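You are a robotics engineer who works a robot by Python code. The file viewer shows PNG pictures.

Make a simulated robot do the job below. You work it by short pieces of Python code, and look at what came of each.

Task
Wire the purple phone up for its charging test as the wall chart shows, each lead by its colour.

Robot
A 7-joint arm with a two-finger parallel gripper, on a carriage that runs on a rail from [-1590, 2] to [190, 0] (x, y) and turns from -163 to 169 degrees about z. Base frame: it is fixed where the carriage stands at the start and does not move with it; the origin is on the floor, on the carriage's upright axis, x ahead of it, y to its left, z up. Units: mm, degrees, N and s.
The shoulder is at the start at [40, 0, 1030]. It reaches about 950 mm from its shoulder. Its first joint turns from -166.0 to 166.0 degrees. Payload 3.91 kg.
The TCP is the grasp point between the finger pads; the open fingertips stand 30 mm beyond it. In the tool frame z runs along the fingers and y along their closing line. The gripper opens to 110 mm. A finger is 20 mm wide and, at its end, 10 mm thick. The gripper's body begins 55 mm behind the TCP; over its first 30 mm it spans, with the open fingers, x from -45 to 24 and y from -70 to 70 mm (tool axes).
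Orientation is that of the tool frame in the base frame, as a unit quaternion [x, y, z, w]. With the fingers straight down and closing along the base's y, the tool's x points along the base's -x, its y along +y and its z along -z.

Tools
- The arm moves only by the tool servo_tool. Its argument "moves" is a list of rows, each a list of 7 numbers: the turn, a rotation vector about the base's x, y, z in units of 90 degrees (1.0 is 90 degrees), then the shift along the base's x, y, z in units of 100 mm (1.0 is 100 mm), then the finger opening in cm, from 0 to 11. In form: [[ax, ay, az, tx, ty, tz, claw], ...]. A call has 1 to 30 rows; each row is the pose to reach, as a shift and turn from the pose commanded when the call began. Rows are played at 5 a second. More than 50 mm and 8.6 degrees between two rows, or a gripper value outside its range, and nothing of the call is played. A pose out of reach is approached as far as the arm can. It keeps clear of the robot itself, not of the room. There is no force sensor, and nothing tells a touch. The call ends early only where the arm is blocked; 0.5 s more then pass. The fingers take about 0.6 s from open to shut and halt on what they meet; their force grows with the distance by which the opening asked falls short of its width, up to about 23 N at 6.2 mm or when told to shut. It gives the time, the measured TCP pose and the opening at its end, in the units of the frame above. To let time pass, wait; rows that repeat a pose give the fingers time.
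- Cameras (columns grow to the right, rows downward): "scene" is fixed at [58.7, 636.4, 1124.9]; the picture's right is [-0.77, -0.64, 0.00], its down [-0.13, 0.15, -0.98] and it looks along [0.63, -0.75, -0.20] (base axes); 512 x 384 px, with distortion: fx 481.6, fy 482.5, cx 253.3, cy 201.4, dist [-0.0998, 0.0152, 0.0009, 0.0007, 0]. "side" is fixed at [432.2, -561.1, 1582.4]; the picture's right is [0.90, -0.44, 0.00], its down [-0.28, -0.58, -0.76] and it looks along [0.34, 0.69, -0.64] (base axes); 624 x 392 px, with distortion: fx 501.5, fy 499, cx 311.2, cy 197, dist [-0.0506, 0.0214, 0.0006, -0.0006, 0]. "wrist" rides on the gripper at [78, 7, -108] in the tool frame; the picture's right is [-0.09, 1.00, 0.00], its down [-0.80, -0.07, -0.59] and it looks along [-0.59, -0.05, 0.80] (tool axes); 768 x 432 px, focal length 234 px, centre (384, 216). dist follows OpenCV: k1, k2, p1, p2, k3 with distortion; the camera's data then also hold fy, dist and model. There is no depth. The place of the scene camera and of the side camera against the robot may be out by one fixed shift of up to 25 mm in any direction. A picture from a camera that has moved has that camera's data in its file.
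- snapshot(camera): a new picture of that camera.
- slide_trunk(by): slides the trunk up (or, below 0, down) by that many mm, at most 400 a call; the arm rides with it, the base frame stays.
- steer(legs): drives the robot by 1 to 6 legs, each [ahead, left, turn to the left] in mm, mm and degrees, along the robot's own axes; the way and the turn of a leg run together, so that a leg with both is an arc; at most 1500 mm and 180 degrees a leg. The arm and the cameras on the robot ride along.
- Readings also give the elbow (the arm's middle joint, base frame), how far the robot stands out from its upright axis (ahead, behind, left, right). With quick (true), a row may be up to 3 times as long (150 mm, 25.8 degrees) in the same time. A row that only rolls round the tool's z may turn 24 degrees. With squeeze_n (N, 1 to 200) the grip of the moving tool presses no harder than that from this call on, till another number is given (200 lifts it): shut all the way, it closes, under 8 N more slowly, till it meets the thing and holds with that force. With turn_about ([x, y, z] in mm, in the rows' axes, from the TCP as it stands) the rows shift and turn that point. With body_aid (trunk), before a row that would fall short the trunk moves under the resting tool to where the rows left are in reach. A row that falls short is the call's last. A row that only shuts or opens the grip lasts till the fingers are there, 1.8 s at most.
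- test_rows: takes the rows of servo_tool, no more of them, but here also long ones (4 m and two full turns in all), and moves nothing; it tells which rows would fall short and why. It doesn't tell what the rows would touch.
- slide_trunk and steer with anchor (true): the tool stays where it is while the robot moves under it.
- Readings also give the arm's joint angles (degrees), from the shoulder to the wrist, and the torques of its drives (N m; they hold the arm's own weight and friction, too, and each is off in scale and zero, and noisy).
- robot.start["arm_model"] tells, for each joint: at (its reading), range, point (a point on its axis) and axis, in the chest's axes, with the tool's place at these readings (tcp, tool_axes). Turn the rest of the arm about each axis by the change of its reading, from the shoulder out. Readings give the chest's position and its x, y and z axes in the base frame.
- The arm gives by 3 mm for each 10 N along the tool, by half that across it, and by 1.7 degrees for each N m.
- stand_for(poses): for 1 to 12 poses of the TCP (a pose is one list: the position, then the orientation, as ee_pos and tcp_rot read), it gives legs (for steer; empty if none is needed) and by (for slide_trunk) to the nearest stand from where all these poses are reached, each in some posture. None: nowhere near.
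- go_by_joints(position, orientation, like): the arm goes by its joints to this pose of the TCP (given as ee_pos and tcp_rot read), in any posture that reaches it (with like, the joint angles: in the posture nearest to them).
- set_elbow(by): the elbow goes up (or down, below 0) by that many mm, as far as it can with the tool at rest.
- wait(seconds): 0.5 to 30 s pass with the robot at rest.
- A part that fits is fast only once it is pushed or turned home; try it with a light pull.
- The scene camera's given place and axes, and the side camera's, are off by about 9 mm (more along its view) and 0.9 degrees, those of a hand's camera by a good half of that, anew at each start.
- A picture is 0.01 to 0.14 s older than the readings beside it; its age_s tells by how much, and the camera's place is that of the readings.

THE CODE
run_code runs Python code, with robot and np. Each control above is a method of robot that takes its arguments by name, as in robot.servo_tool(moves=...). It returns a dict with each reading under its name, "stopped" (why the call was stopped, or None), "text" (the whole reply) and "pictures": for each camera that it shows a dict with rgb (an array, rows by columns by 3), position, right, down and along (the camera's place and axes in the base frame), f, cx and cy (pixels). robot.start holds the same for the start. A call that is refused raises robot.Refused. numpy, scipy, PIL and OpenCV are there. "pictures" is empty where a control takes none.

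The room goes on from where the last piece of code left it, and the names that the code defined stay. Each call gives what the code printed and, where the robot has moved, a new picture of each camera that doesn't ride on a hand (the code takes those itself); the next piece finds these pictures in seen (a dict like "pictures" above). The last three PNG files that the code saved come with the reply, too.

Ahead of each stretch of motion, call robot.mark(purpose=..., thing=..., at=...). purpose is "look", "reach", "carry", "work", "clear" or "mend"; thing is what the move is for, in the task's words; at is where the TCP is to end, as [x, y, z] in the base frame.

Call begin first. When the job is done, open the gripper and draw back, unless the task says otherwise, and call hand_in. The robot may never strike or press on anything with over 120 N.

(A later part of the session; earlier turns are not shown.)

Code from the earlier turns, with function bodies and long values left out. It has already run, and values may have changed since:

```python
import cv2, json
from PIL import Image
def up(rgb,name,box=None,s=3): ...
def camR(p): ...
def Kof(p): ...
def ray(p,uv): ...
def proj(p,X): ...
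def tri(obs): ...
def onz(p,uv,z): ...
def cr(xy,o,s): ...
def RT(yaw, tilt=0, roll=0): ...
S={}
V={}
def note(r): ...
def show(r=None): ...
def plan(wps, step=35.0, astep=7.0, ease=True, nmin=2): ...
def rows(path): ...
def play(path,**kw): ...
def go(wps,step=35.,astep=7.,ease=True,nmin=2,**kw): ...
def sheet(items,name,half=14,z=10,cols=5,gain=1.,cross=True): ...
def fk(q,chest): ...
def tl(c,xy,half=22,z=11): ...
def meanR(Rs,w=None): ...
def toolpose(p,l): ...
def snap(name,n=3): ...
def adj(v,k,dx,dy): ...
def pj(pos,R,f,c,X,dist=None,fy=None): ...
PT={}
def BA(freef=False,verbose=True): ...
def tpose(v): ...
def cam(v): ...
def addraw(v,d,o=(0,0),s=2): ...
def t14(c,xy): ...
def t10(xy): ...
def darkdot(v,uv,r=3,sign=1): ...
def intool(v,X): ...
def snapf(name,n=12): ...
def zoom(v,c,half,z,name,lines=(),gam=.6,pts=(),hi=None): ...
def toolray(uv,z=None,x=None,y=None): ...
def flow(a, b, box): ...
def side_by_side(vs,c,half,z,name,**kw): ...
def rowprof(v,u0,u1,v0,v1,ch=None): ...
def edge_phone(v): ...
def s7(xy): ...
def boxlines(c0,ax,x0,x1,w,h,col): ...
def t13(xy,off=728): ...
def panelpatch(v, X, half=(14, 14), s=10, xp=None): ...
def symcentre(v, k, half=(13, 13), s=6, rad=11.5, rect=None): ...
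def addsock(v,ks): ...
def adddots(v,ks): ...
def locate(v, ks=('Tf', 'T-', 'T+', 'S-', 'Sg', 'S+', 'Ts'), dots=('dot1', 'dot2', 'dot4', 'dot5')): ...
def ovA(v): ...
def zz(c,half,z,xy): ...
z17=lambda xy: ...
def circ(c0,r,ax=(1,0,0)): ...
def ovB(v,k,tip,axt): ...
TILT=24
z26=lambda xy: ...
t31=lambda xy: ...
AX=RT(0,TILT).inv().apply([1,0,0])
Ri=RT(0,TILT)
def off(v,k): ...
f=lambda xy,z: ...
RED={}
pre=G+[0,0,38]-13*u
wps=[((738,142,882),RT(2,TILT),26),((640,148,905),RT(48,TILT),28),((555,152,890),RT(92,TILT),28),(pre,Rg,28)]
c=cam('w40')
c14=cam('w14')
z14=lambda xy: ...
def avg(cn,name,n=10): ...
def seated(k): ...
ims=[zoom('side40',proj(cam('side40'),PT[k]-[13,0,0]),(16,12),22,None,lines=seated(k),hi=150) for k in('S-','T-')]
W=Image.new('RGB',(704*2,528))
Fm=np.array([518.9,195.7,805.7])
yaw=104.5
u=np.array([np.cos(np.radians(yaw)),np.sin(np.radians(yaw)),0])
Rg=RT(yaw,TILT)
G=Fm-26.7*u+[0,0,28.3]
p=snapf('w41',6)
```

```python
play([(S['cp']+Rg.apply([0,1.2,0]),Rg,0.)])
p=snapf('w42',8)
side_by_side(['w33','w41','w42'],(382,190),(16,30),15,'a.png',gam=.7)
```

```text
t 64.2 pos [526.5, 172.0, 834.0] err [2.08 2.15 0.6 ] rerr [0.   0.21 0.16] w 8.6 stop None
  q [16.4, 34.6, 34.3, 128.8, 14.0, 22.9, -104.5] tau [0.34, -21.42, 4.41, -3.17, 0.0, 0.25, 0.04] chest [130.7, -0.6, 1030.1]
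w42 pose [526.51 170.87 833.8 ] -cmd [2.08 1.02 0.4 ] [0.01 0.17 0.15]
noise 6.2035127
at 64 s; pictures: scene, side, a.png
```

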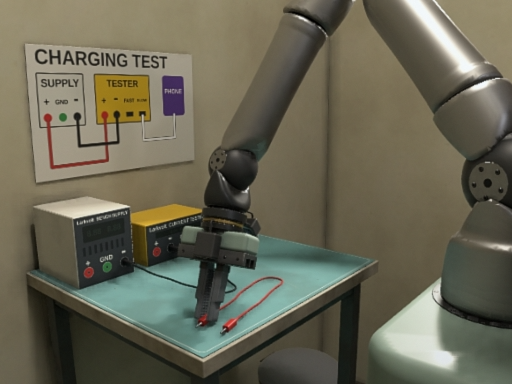

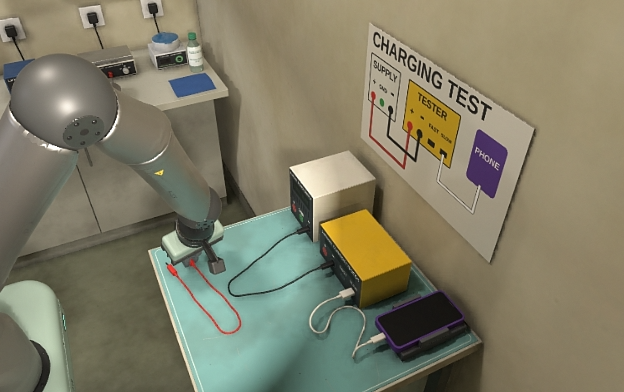

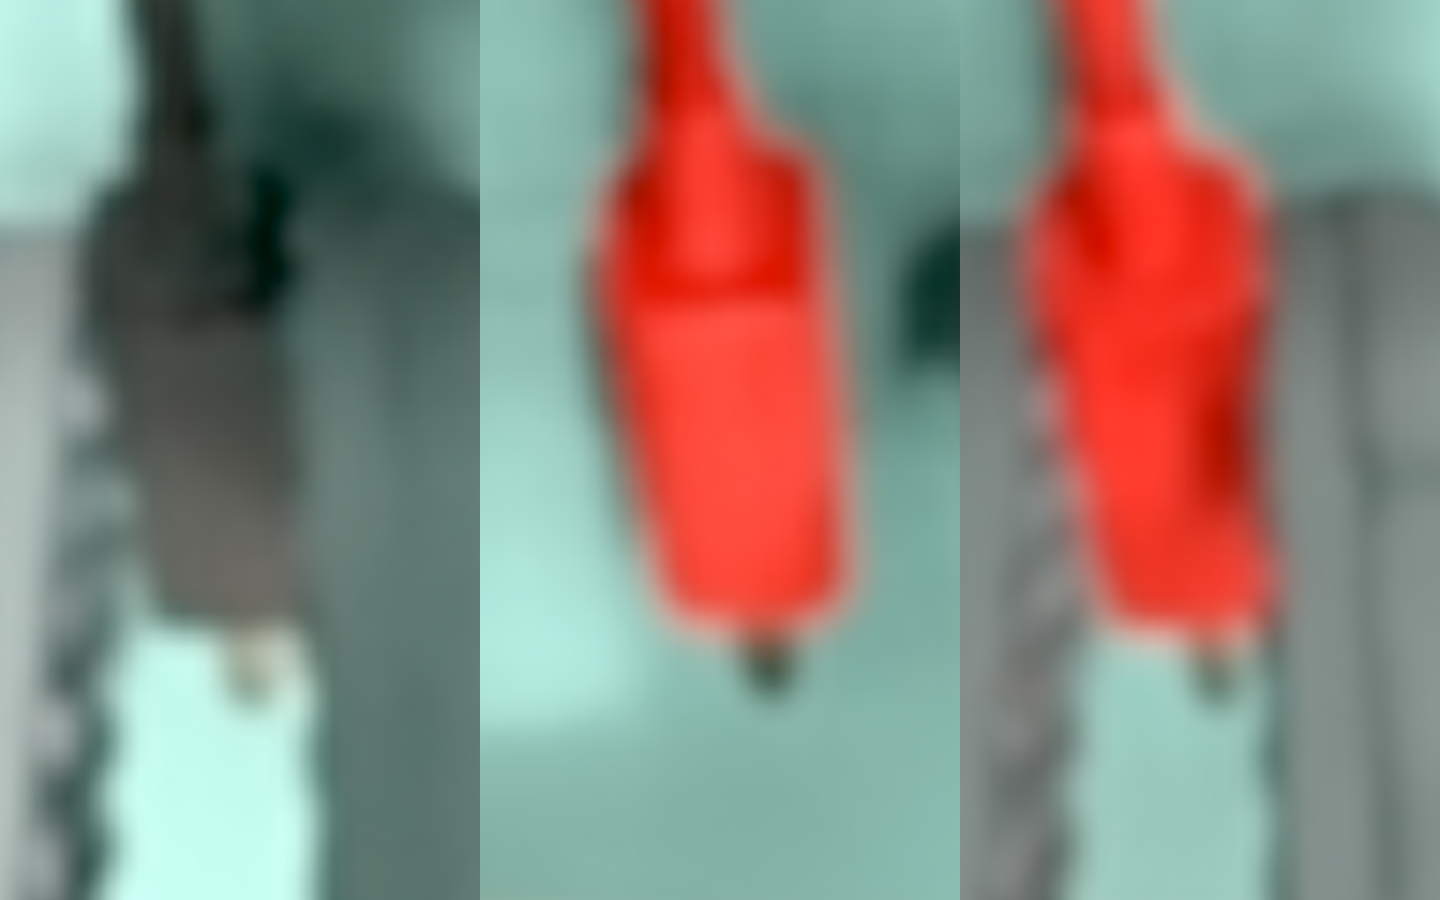

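```python
TIP=np.array([-25.2,-.25,42.1])
Pi=PT['T+']-Ri.apply(TIP)-[5.5,0,0];print(Pi)
robot.mark(purpose='carry',thing='red lead to the tester plus socket',at=[float(x) for x in Pi])
go([((531,166,860),RT(101,TILT),0),((575,128,888),RT(65,TILT),0),((650,80,888),RT(22,TILT),0),((708,65.5,863),RT(1,TILT),0),(Pi+[0,0,-.4],Ri,0)],step=27,astep=7)
KS=['Tf','Sg','S+']
p=snapf('w43',10); locate('w43',ks=KS,dots=('dot1','dot4')); print('T+ from tip',off('w43','T+'))
up(p['rgb'],'a.png',None,2); zoom('w43',(383,196),(26,34),15,'b.png',lines=ovB('w43','T+',TIP,AX),hi=200,gam=.8)
```

```text
[734.62  64.85 856.15]
t 68.3 pos [736.2, 65.6, 856.9] err [1.58 0.75 1.15] rerr [-0.22  0.1  -0.05] w 8.6 stop None
  q [-23.7, 37.1, -20.0, 109.8, 35.5, 13.3, -23.1] tau [0.57, -27.77, -0.23, -4.53, -0.1, -0.41, 0.01] chest [130.6, -0.6, 1030.0]
w43 pose [735.75  65.78 856.65] -cmd [1.13 0.93 0.9 ] [-0.19  0.11 -0.01]
noise 7.8451867
w43 located [734.89  66.15 856.29] d [-0.87  0.37 -0.37  0.05  0.01  0.  ] ['Tf', 'Sg', 'S+', 'dot4'] cost 2.6
T+ from tip [ 5.3  -1.22 -0.04]
at 68 s; pictures: scene, side, a.png, b.png
```

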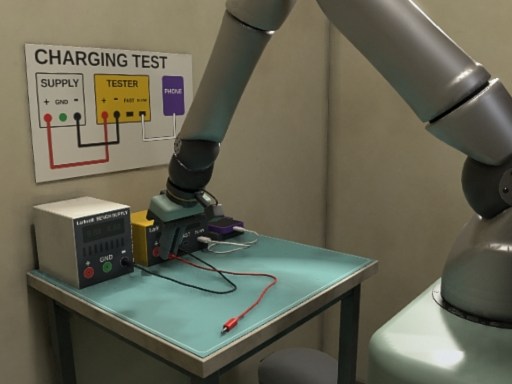

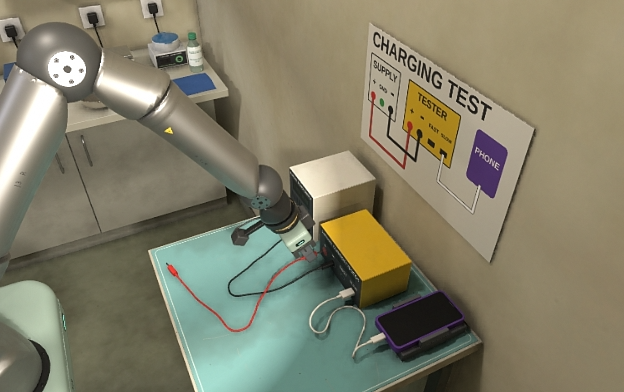

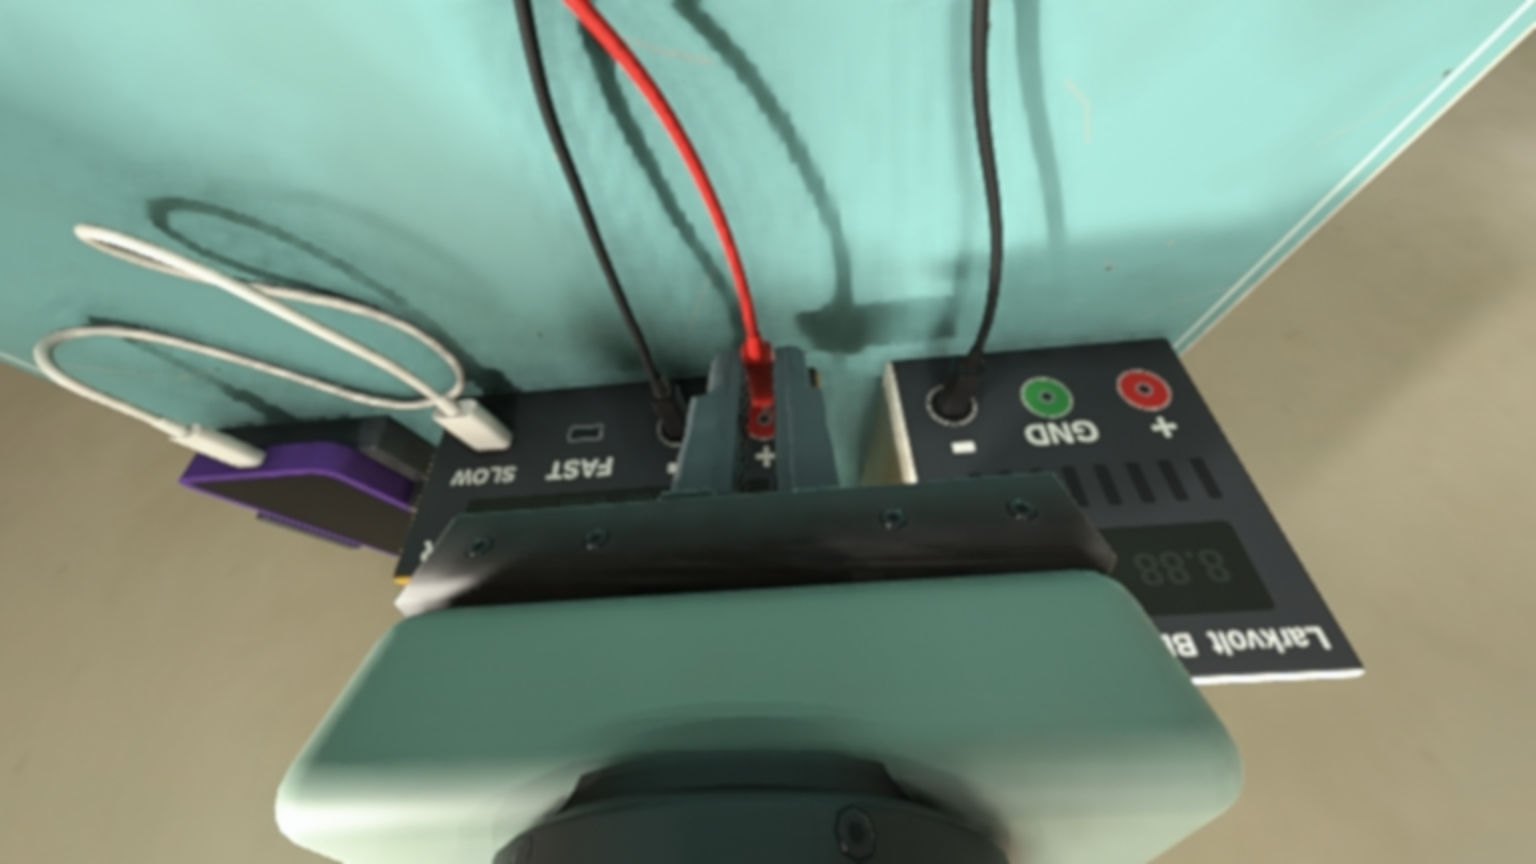

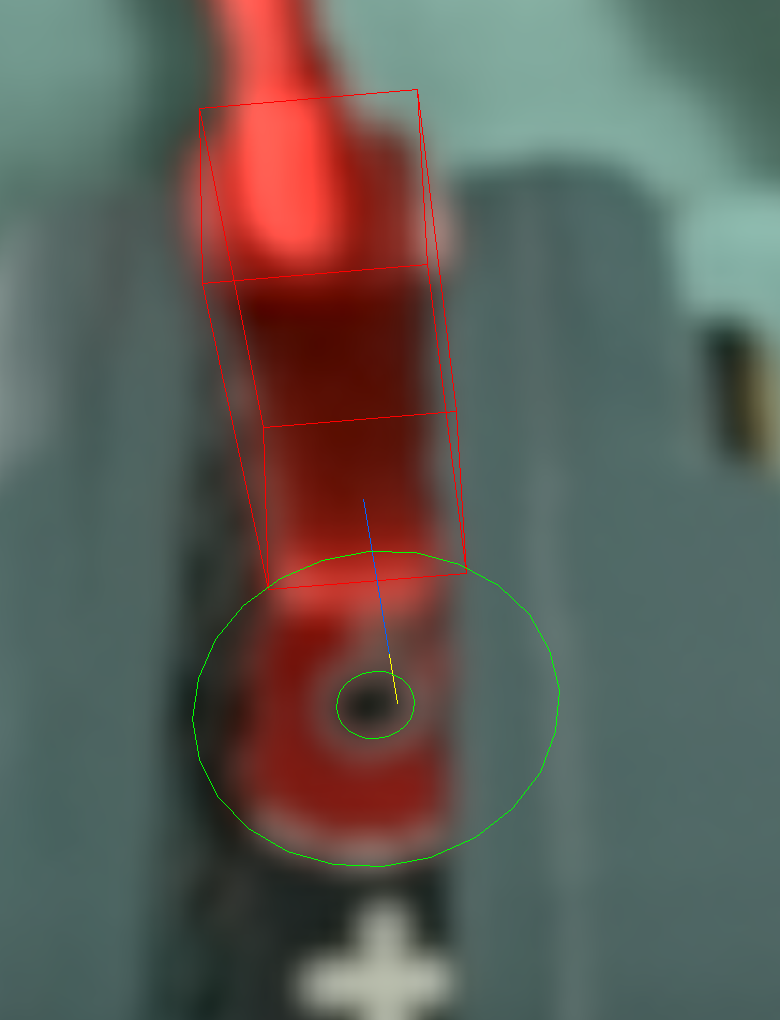

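```python
robot.mark(purpose='work',thing='red lead into the tester plus socket',at=[753,64.8,856])
go([(S['cp']+[4,-.9,.1],Ri,0)],step=2.5,ease=False)
p=snapf('w44',10); locate('w44',ks=KS,dots=('dot1','dot4')); print('T+ from tip',off('w44','T+'))
zoom('w44',(383,196),(26,34),15,'b.png',lines=ovB('w44','T+',TIP,AX),hi=200,gam=.8)
```

```text
t 69.0 pos [739.3, 63.9, 855.5] err [ 0.68 -0.05 -0.35] rerr [-0.22  0.1  -0.05] w 8.6 stop None
  q [-23.3, 37.4, -20.0, 109.1, 35.4, 13.7, -23.2] tau [0.28, -27.09, -0.33, -4.71, -0.14, -0.33, -0.03] chest [130.8, -0.6, 1030.0]
w44 pose [739.09  63.61 855.49] -cmd [ 0.47 -0.33 -0.36] [-0.19  0.13 -0.08]
noise 7.094744
w44 located [738.48  64.05 856.  ] d [-0.61  0.44  0.51  0.04 -0.    0.03] ['Tf', 'Sg', 'S+', 'dot4'] cost 2.5
T+ from tip [1.7  0.91 0.24]
at 69 s; pictures: scene, side, b.png
```

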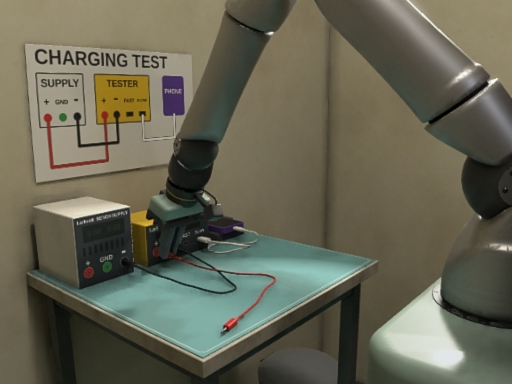

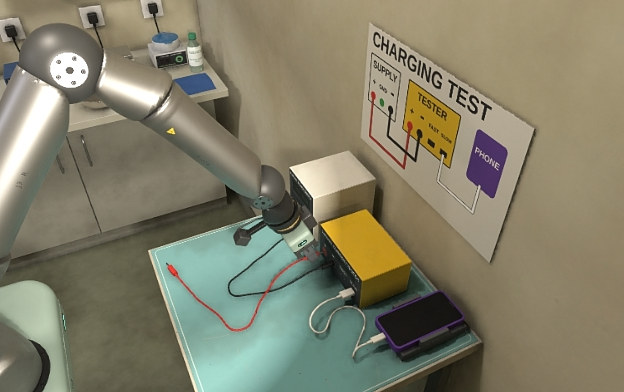

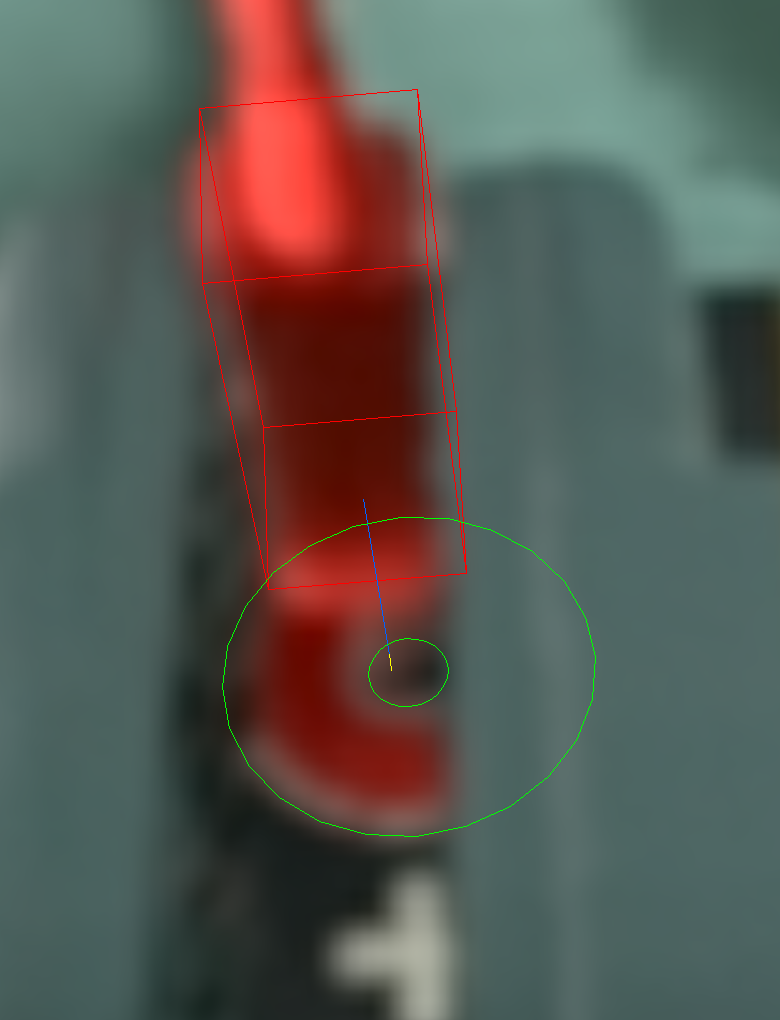

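```python
c0=S['cp'].copy()
play([(c0+[.6,.6,.25],Ri,0)]+[(c0+[x,.6,.25],Ri,0) for x in(2,4.5,7.5,10.5)])
p=snapf('w45',6); locate('w45',ks=KS,dots=('dot1','dot4')); print('T+ from tip',off('w45','T+'),'plug',flow('w44','w45',(370,164,386,182)))
zoom('w45',(383,196),(26,34),15,'b.png',lines=ovB('w45','T+',TIP,AX),hi=200,gam=.8)
```

```text
t 70.4 pos [748.8, 65.2, 855.5] err [-0.32  0.65 -0.6 ] rerr [-0.34  0.46 -0.07] w 8.6 stop None
  q [-23.8, 38.6, -21.0, 106.9, 34.9, 15.5, -22.3] tau [0.09, -30.58, -0.72, -6.91, 0.08, -1.04, 0.02] chest [130.5, -0.6, 1030.0]
w45 pose [748.43  65.33 855.13] -cmd [-0.7   0.79 -0.97] [-0.26  0.49 -0.06]
noise 6.5092664
w45 located [747.57  64.51 855.84] d [-0.86 -0.82  0.71  0.02  0.   -0.03] ['Tf', 'Sg', 'S+', 'dot4'] cost 4.5
T+ from tip [-7.2   0.52  0.66] plug [0.27 0.06]
at 70 s; pictures: scene, side, b.png
```

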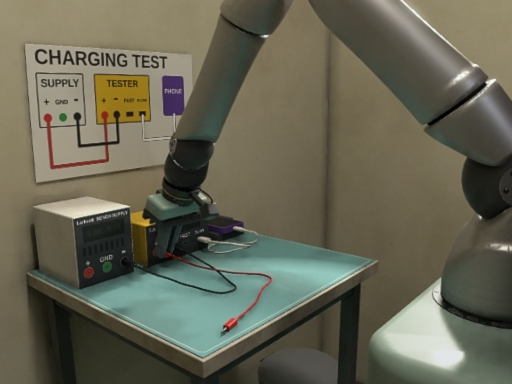

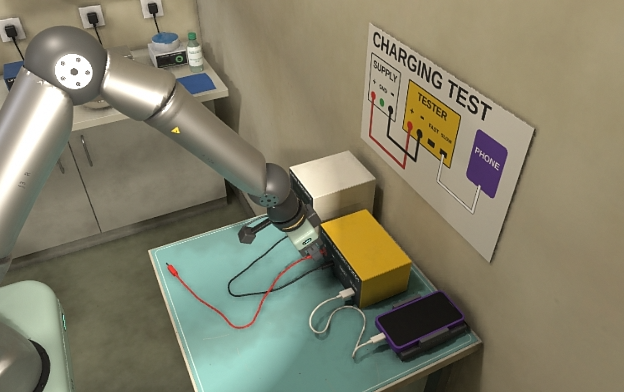

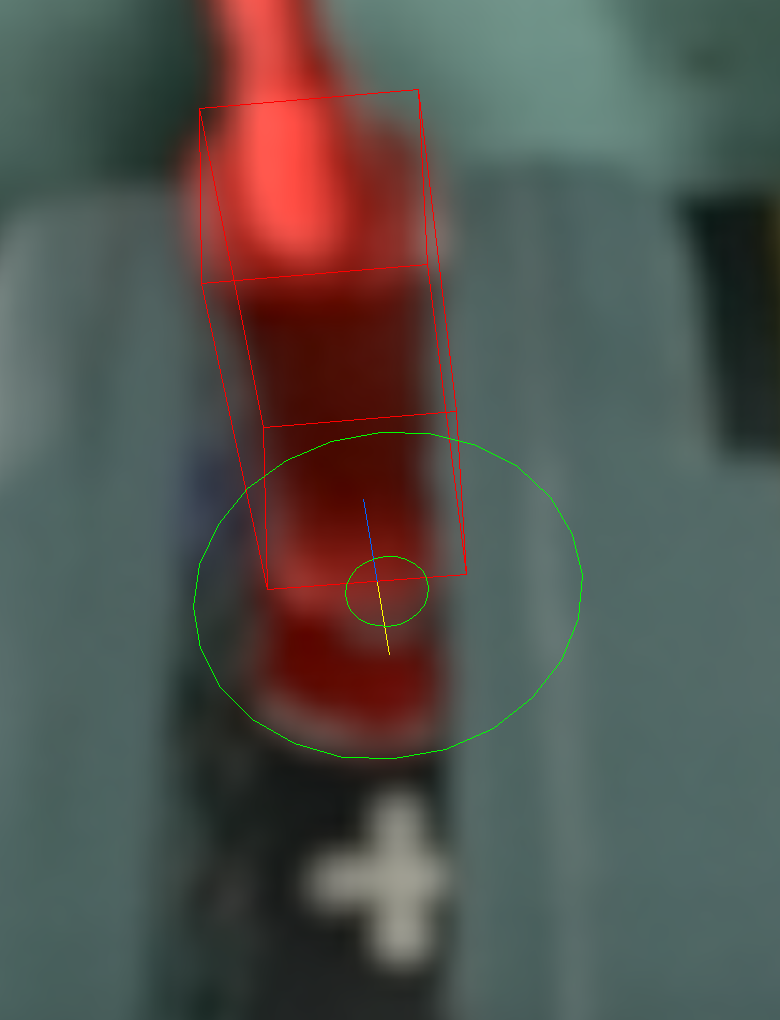

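```python
go([(np.array([760.3,S['cp'][1],S['cp'][2]]),Ri,0)],step=3.2,ease=False)
p=snapf('w46',6); locate('w46',ks=KS,dots=('dot1','dot4')); print('T+ from tip',off('w46','T+'),'plug',flow('w44','w46',(370,164,386,182)))
zoom('w46',(383,196),(26,34),15,'b.png',lines=ovB('w46','T+',TIP,AX),hi=200,gam=.8)
if off('w46','T+')[0]<-11.5:
    robot.mark(purpose='work',thing='red lead, light pull at the tester',at=[751,64.6,856])
    go([(np.array([751.0,S['cp'][1],S['cp'][2]]),Ri,0)],step=4.8,ease=False)
    p=snapf('w47',6); locate('w47',ks=KS,dots=('dot1','dot4')); print('T+ from tip',off('w47','T+'),'plug',flow('w46','w47',(372,172,384,182)),'label',flow('w46','w47',(375,212,388,230)))
    side_by_side(['w46','w47'],(382,196),(20,34),14,'a.png',hi=200,gam=.8)
```

```text
t 71.4 pos [755.0, 64.7, 855.6] err [-5.3   0.15 -0.5 ] rerr [ 0.02  0.68 -0.11] w 8.6 stop None
  q [-24.0, 39.7, -21.8, 105.2, 36.3, 16.9, -23.2] tau [-0.21, -29.42, -1.06, -10.46, 0.28, -2.76, 0.0] chest [127.3, 0.7, 1028.5]
w46 pose [754.5   65.23 855.86] -cmd [-5.8   0.69 -0.24] [ 0.09  0.69 -0.12]
noise 3.854242
w46 located [754.19  64.58 856.  ] d [-0.31 -0.65  0.14 -0.04  0.   -0.01] ['Tf', 'Sg', 'S+', 'dot1', 'dot4'] cost 19.6
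T+ from tip [-13.72   0.33   0.64] plug [0.42 0.43]
t 72.2 pos [754.5, 64.8, 855.1] err [ 3.5   0.25 -1.  ] rerr [ 0.02 -0.13 -0.11] w 8.6 stop None
  q [-23.5, 39.0, -20.9, 106.3, 36.6, 15.0, -23.9] tau [-0.38, -30.09, 0.32, -3.96, 0.01, 0.14, -0.03] chest [130.9, 0.3, 1029.9]
w47 pose [754.39  64.73 854.88] -cmd [ 3.39  0.19 -1.22] [ 0.02 -0.13 -0.13]
noise 6.2970943
w47 located [753.83  64.58 855.47] d [-0.56 -0.16  0.59 -0.01 -0.   -0.  ] ['Tf', 'Sg', 'S+', 'dot1', 'dot4'] cost 21.7
T+ from tip [-13.77   0.36   0.59] plug [ 0.16 -0.05] label [-0.03  0.29]
at 72 s; pictures: scene, side, b.png, a.png
```

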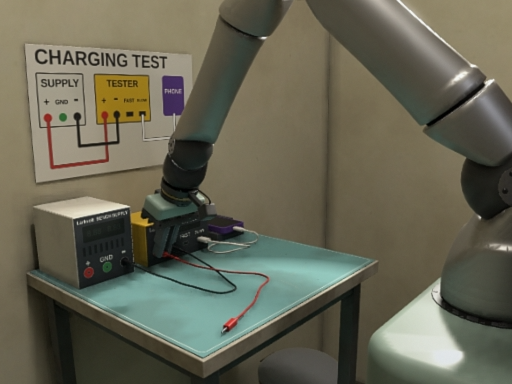

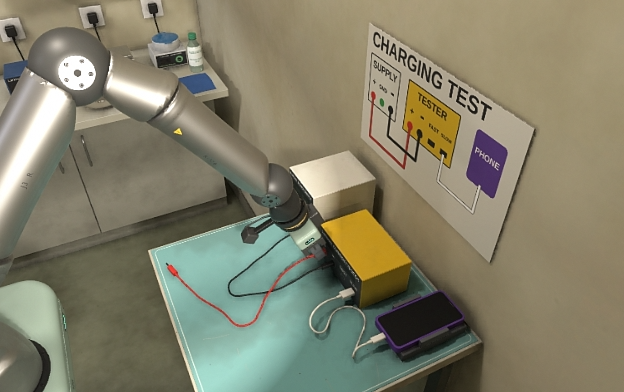

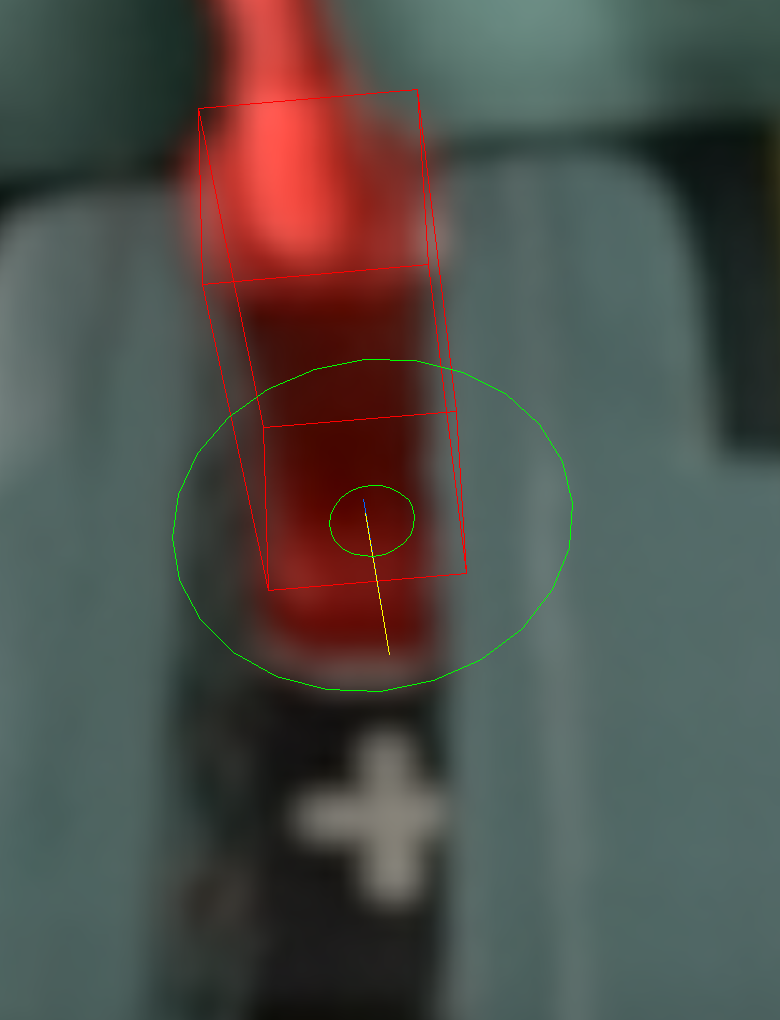

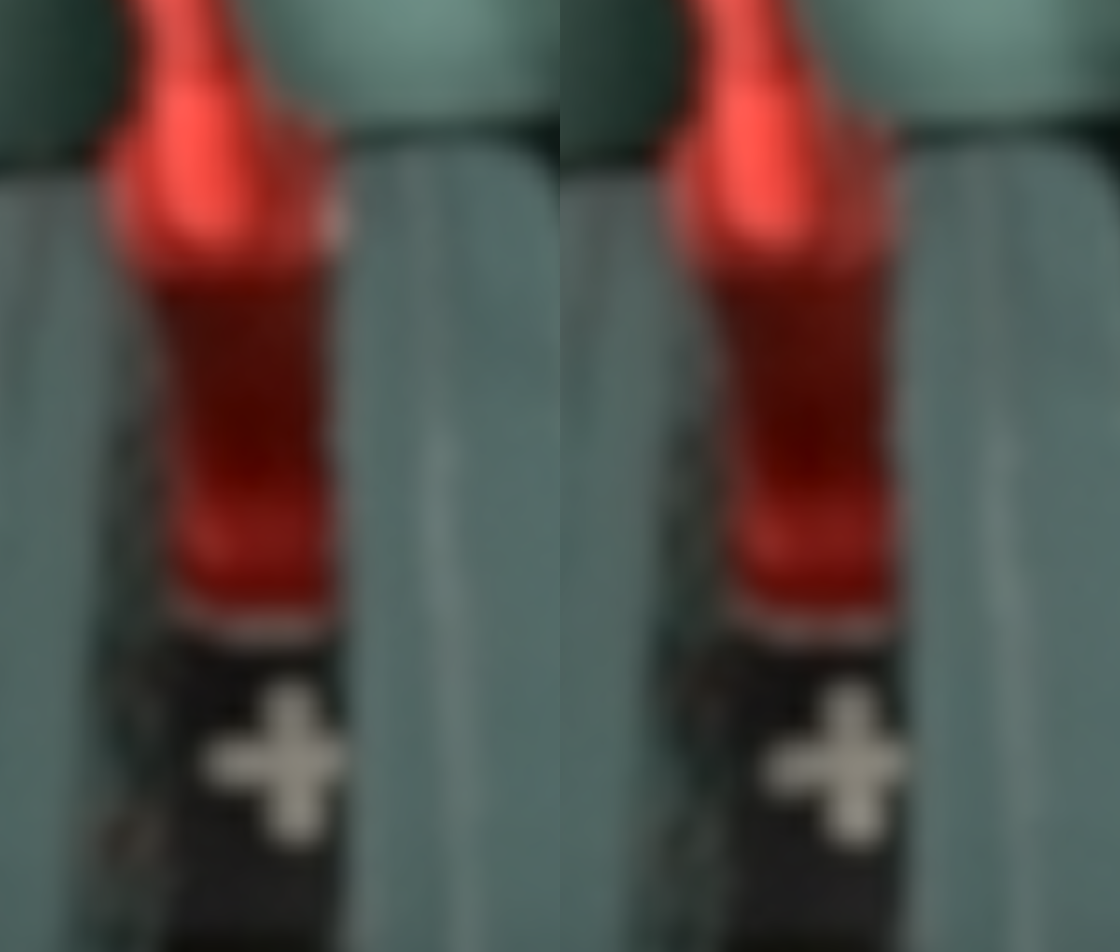

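```python
avg('side','side47');avg('scene','scene47')
a=zoom('side47',(173,271),(16,16),22,None,gam=1);b=zoom('scene47',(230,325),(16,16),22,None,gam=1)
W=Image.new('RGB',(1408,704));W.paste(a,(0,0));W.paste(b,(704,0));W.save('a.png')
def redfit(v):
    rgb=V[v]['rgb'].astype(float); c=cam(v); xs,ys=np.meshgrid(np.arange(455,520,.5),np.arange(135,215,.5))
    uv=proj(c,np.stack([xs.ravel(),ys.ravel(),np.full(xs.size,805.6)],1)).reshape(*xs.shape,2).astype(np.float32)
    g=cv2.remap(rgb.astype(np.float32),uv[...,0],uv[...,1],cv2.INTER_CUBIC); m=(g[...,0]-g[...,1]>30).astype(np.uint8)
    m=cv2.morphologyEx(m,cv2.MORPH_OPEN,cv2.getStructuringElement(cv2.MORPH_ELLIPSE,(15,15)))
    n,lab,st,ce=cv2.connectedComponentsWithStats(m); i=1+np.argmin([abs(xs[0,int(c_[0])]-484) for c_ in ce[1:]]); P=np.stack([xs[lab==i],ys[lab==i]],1)
    w_,e=np.linalg.eigh(np.cov(P.T)); d=e[:,1]*np.sign(e[1,1]); return P.mean(0),np.degrees(np.arctan2(d[1],d[0]))
print(redfit('side14'),redfit('side47'))
```

```text
(array([483.11, 173.53]), np.float64(102.07473490238036)) (array([483.79, 172.13]), np.float64(102.90222070484435))
at 72 s; pictures: a.png
```

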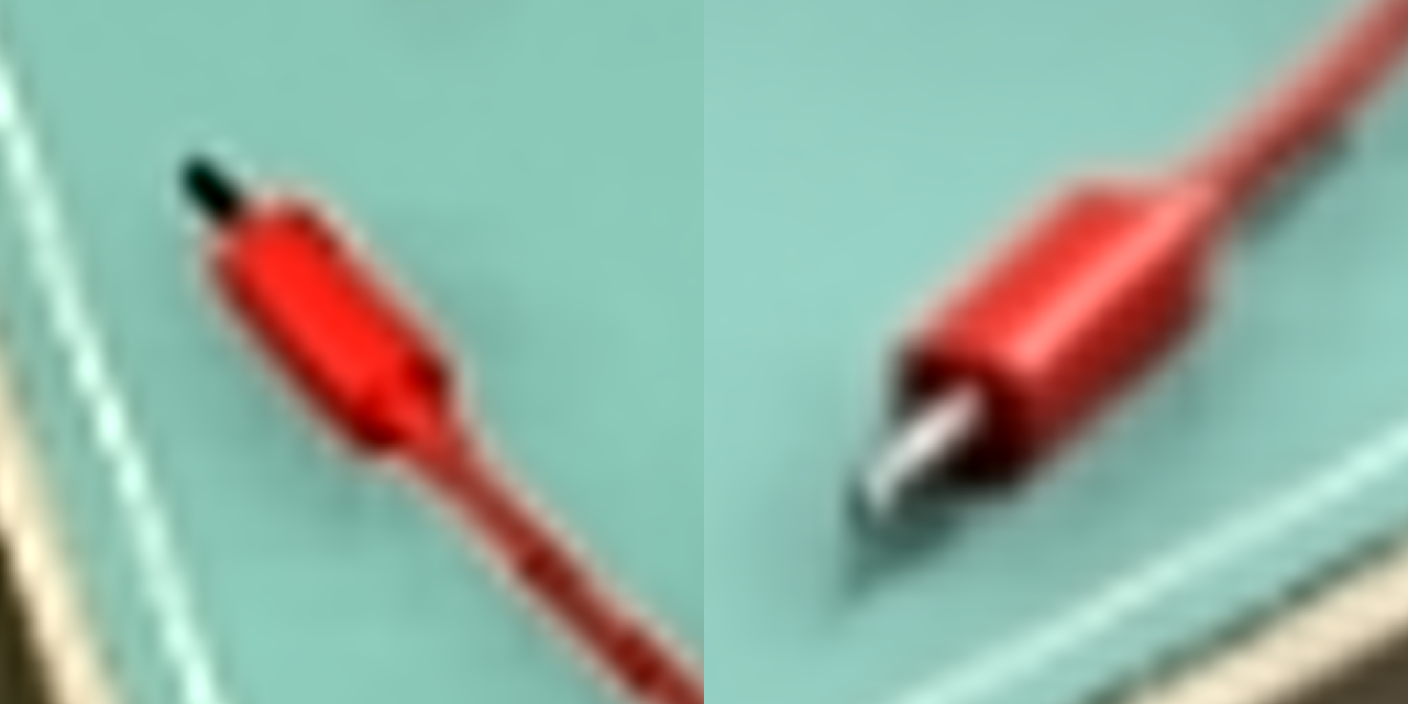

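```python
Fm=np.array([480.2,184.4,805.7]);yaw=105.3;u=np.array([np.cos(np.radians(yaw)),np.sin(np.radians(yaw)),0]);Rg=RT(yaw,TILT)
G=Fm-26.7*u+[0,0,28.3]; pre=G+[0,0,36]-12*u; print(G)
wps=[((738,65,884),RT(2,TILT),24),((625,100,905),RT(48,TILT),26),((522,137,890),RT(92,TILT),28),(pre,Rg,28)]
print(robot.test_rows(moves=rows(plan(wps,34,7.8)+[(G,Rg,28),(np.array([600,190,890.]),RT(50,TILT),0),(np.array([755,218.5,856.]),RT(0,TILT),0)]))['text'])
robot.mark(purpose='clear',thing='red lead, first plug',at=[738,65,884])
play([(np.array([753.4,64.6,856.2]),Ri,22.)])
robot.mark(purpose='reach',thing='red lead, second plug',at=[float(x) for x in G])
go(wps,step=34,astep=7.8)
p=snapf('w48',6); up(p['rgb'],'a.png',None,2); up(p['rgb'],'b.png',(324,110,444,220),10)
```

```text
[487.25 158.65 834.  ]
every row is in reach
t 73.0 pos [753.7, 65.4, 856.9] err [0.3 0.8 0.7] rerr [ 0.05 -0.24 -0.22] w 22.0 stop None
  q [-23.7, 39.0, -21.0, 106.3, 36.6, 15.1, -23.7] tau [0.45, -27.22, -0.62, -4.95, -0.14, -0.33, 0.03] chest [130.3, -0.4, 1028.9]
t 76.6 pos [490.5, 146.6, 869.7] err [ 0.09 -0.47 -0.3 ] rerr [ 0.12  0.02 -0.1 ] w 27.6 stop None
  q [16.0, 23.5, 29.7, 135.7, 28.2, 27.9, -119.0] tau [0.49, -18.26, 3.29, -3.33, 0.08, 0.33, 0.05] chest [130.3, -0.4, 1029.3]
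w48 pose [490.6  145.86 869.24] -cmd [ 0.19 -1.21 -0.76] [ 0.13  0.02 -0.04]
noise 8.045089
at 77 s; pictures: scene, side, a.png, b.png
```

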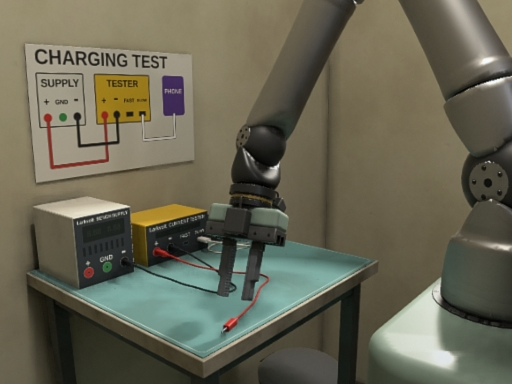

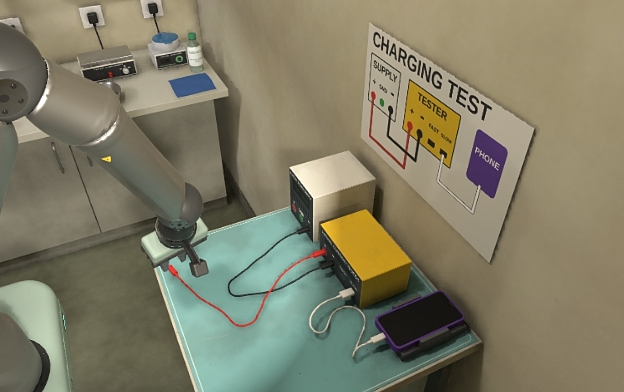

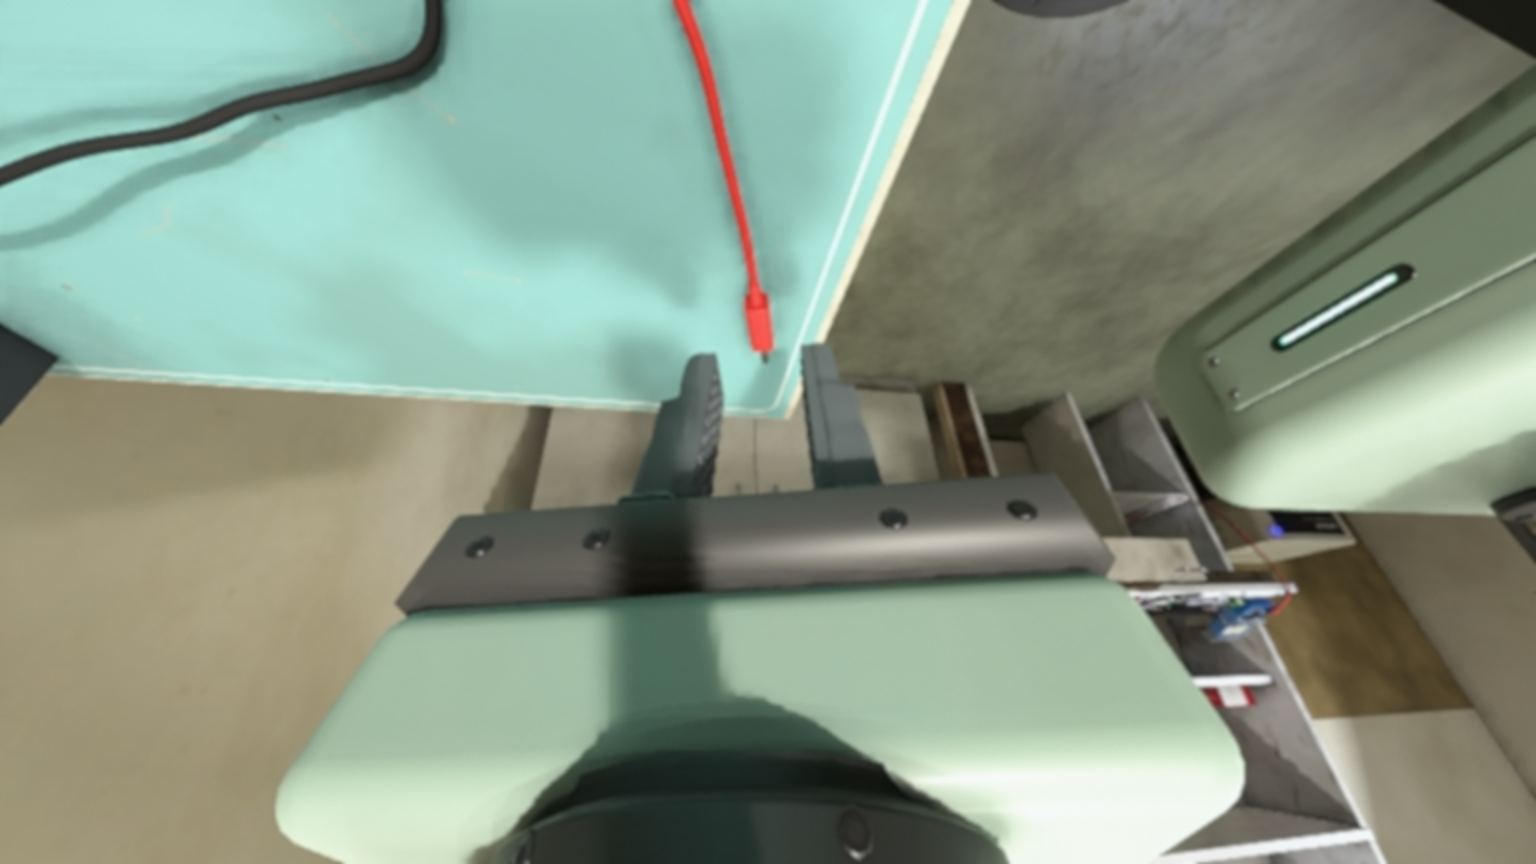

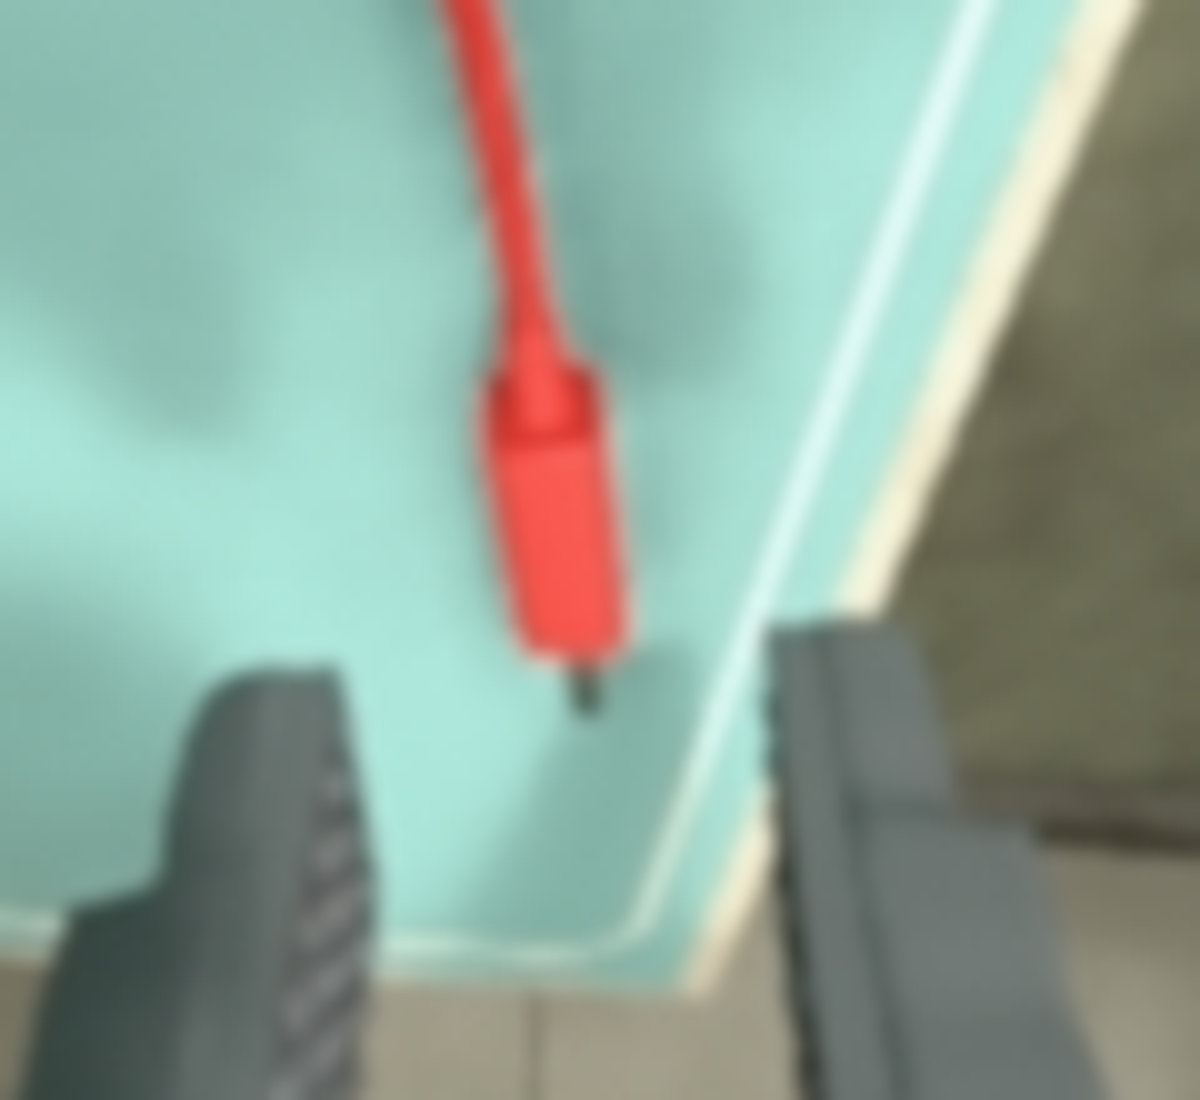

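```python
locate('w48',ks=[],dots=('dot2',)); c=cam('w48')
T=onz(c,t31((586,713)),805.6);Ft=onz(c,t31((576,660)),810.6);Rt=onz(c,t31((545,443)),810.6);d=Ft-Rt;print(T,Ft,Rt,np.degrees(np.arctan2(d[1],d[0])))
Fm=np.array([Ft[0]+.1,Ft[1]-.4,805.7]);yaw=float(np.clip(np.degrees(np.arctan2(d[1],d[0])),104,106.5));u=np.array([np.cos(np.radians(yaw)),np.sin(np.radians(yaw)),0]);Rg=RT(yaw,TILT)
G=Fm-26.7*u+[0,0,28.3];print(G)
robot.mark(purpose='reach',thing='red lead, second plug',at=[float(x) for x in G])
go([(G+[-1,0,13]-2*u,Rg,27),(G+[-1.2,0,-.5],Rg,25)],step=14)
p=snapf('w49',6); locate('w49',ks=[],dots=('dot2',)); e=intool('w49',Fm); print('front',e,'tip',intool('w49',Fm+14*u))
if abs(e[1])<3 and abs(e[2]-36.5)<1.5:
    play([(S['cp']+Rg.apply([0,.6*e[1],0]),Rg,0.)]); p=snapf('w50',8)
    side_by_side(['w42','w49','w50'],(382,190),(16,30),15,'a.png',gam=.7)
```

```text
w48 located [490.59 145.94 869.29] d [-0.    0.08  0.05  0.   -0.    0.01] ['dot2'] cost 0.0
[477.21 197.55 805.6 ] [480.74 183.94 810.6 ] [487.7  158.15 810.6 ] 105.10998871324524
[487.8  157.76 834.  ]
t 77.9 pos [487.2, 158.3, 835.6] err [0.6  0.54 2.1 ] rerr [ 0.12  0.06 -0.06] w 24.9 stop None
  q [14.1, 30.0, 29.9, 135.8, 28.2, 20.9, -119.4] tau [0.38, -19.85, 4.03, -2.34, -0.04, 0.27, 0.05] chest [130.4, -0.4, 1029.3]
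w49 pose [488.02 158.52 834.69] -cmd [1.42 0.76 1.19] [ 0.09  0.01 -0.01]
noise 7.3549433
w49 located [488.05 157.8  834.32] d [ 0.03 -0.72 -0.37 -0.    0.02 -0.04] ['dot2'] cost 1.7
front [-12.72   0.27  37.04] tip [-25.5    0.28  42.75]
t 78.5 pos [489.0, 158.0, 834.0] err [2.55 0.28 0.5 ] rerr [ 0.12  0.06 -0.06] w 8.8 stop None
  q [14.2, 30.2, 29.9, 135.9, 28.2, 20.8, -119.4] tau [-0.13, -19.09, 3.57, -2.47, -0.02, 0.19, 0.03] chest [130.4, -0.4, 1029.3]
w50 pose [488.27 158.27 833.91] -cmd [1.82 0.55 0.41] [ 0.16  0.   -0.06]
noise 5.850537
at 79 s; pictures: scene, side, a.png
```

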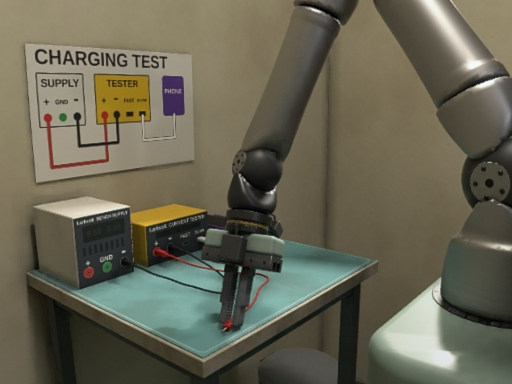

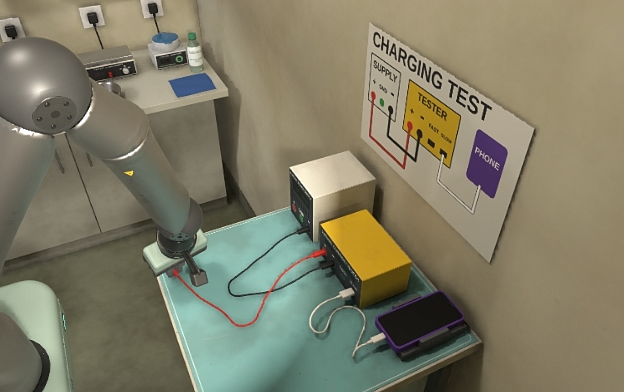

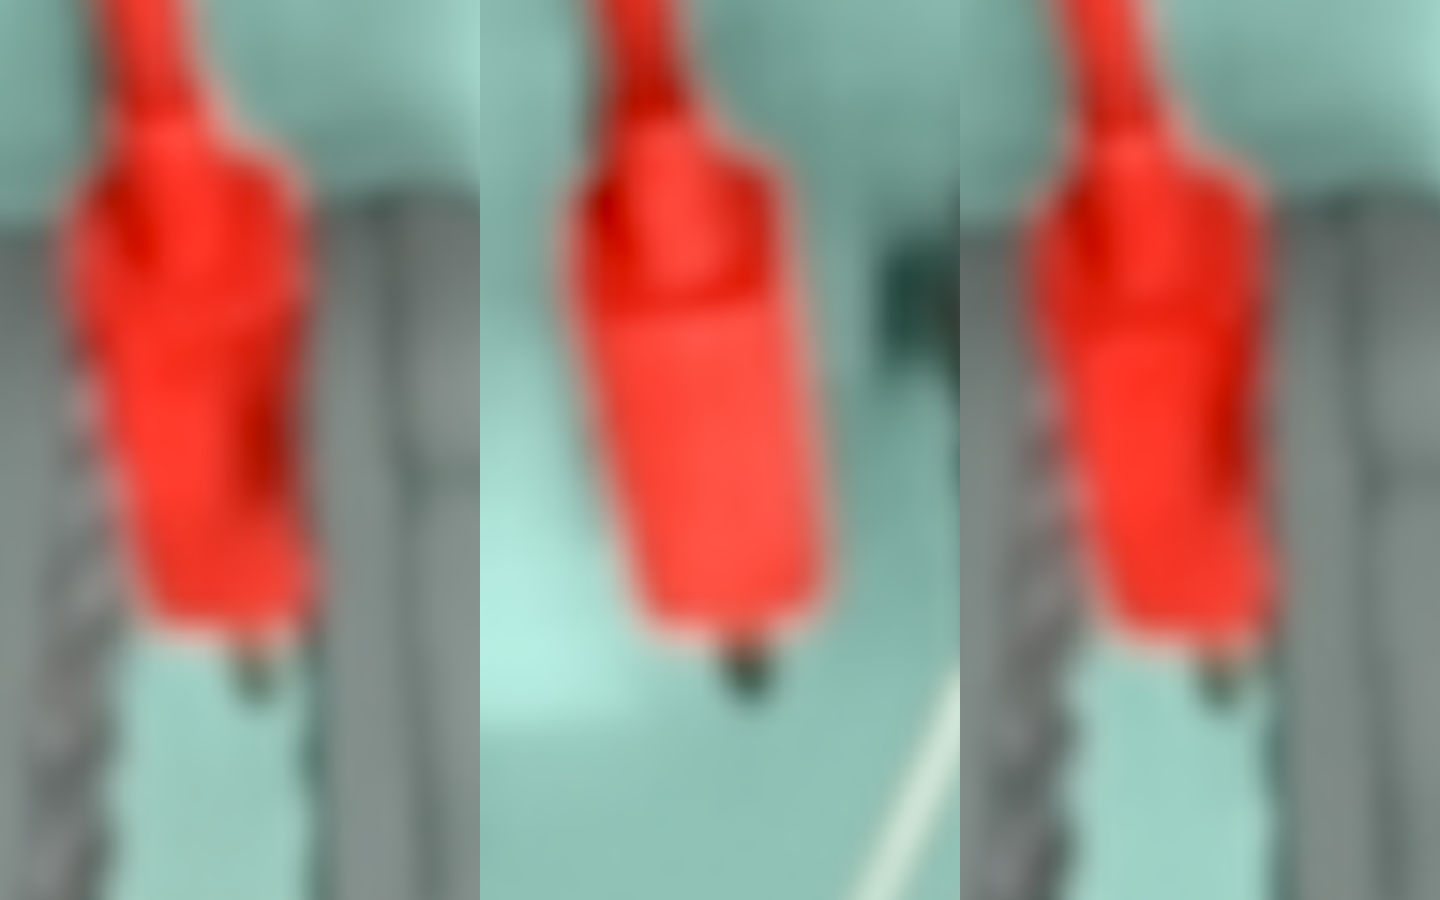

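```python
TIP=np.array([-26.0,0.05,42.0])
Pi=PT['S+']-Ri.apply(TIP)-[6,0,0];print(Pi)
robot.mark(purpose='carry',thing='red lead to the supply plus socket',at=[float(x) for x in Pi])
go([((495,158,862),RT(101,TILT),0),((555,180,890),RT(65,TILT),0),((640,210,888),RT(22,TILT),0),((706,218,863),RT(1,TILT),0),(Pi+[0,0,0],Ri,0)],step=27,astep=7)
KS=['Tf','Sg']
p=snapf('w51',10); locate('w51',ks=KS,dots=('dot1','dot4')); print('S+ from tip',off('w51','S+'))
up(p['rgb'],'a.png',None,2); zoom('w51',(383,196),(26,34),15,'b.png',lines=ovB('w51','S+',TIP,AX),hi=200,gam=.8)
```

```text
[733.68 217.68 855.84]
t 82.5 pos [733.1, 220.0, 858.2] err [-0.58  2.32  2.36] rerr [-0.27 -0.13  0.18] w 8.8 stop None
  q [-51.8, 45.9, -37.4, 101.2, 41.4, 21.9, -7.8] tau [0.19, -29.39, -2.8, -4.48, -0.09, -0.44, -0.01] chest [130.3, -0.3, 1028.9]
w51 pose [732.95 219.64 857.27] -cmd [-0.73  1.96  1.43] [-0.21 -0.11  0.21]
noise 5.628181
w51 located [733.22 219.07 857.81] d [ 0.28 -0.57  0.54 -0.04 -0.    0.03] ['Tf', 'dot1', 'dot4'] cost 22.5
S+ from tip [ 6.4  -1.44 -2.05]
at 83 s; pictures: scene, side, a.png, b.png
```

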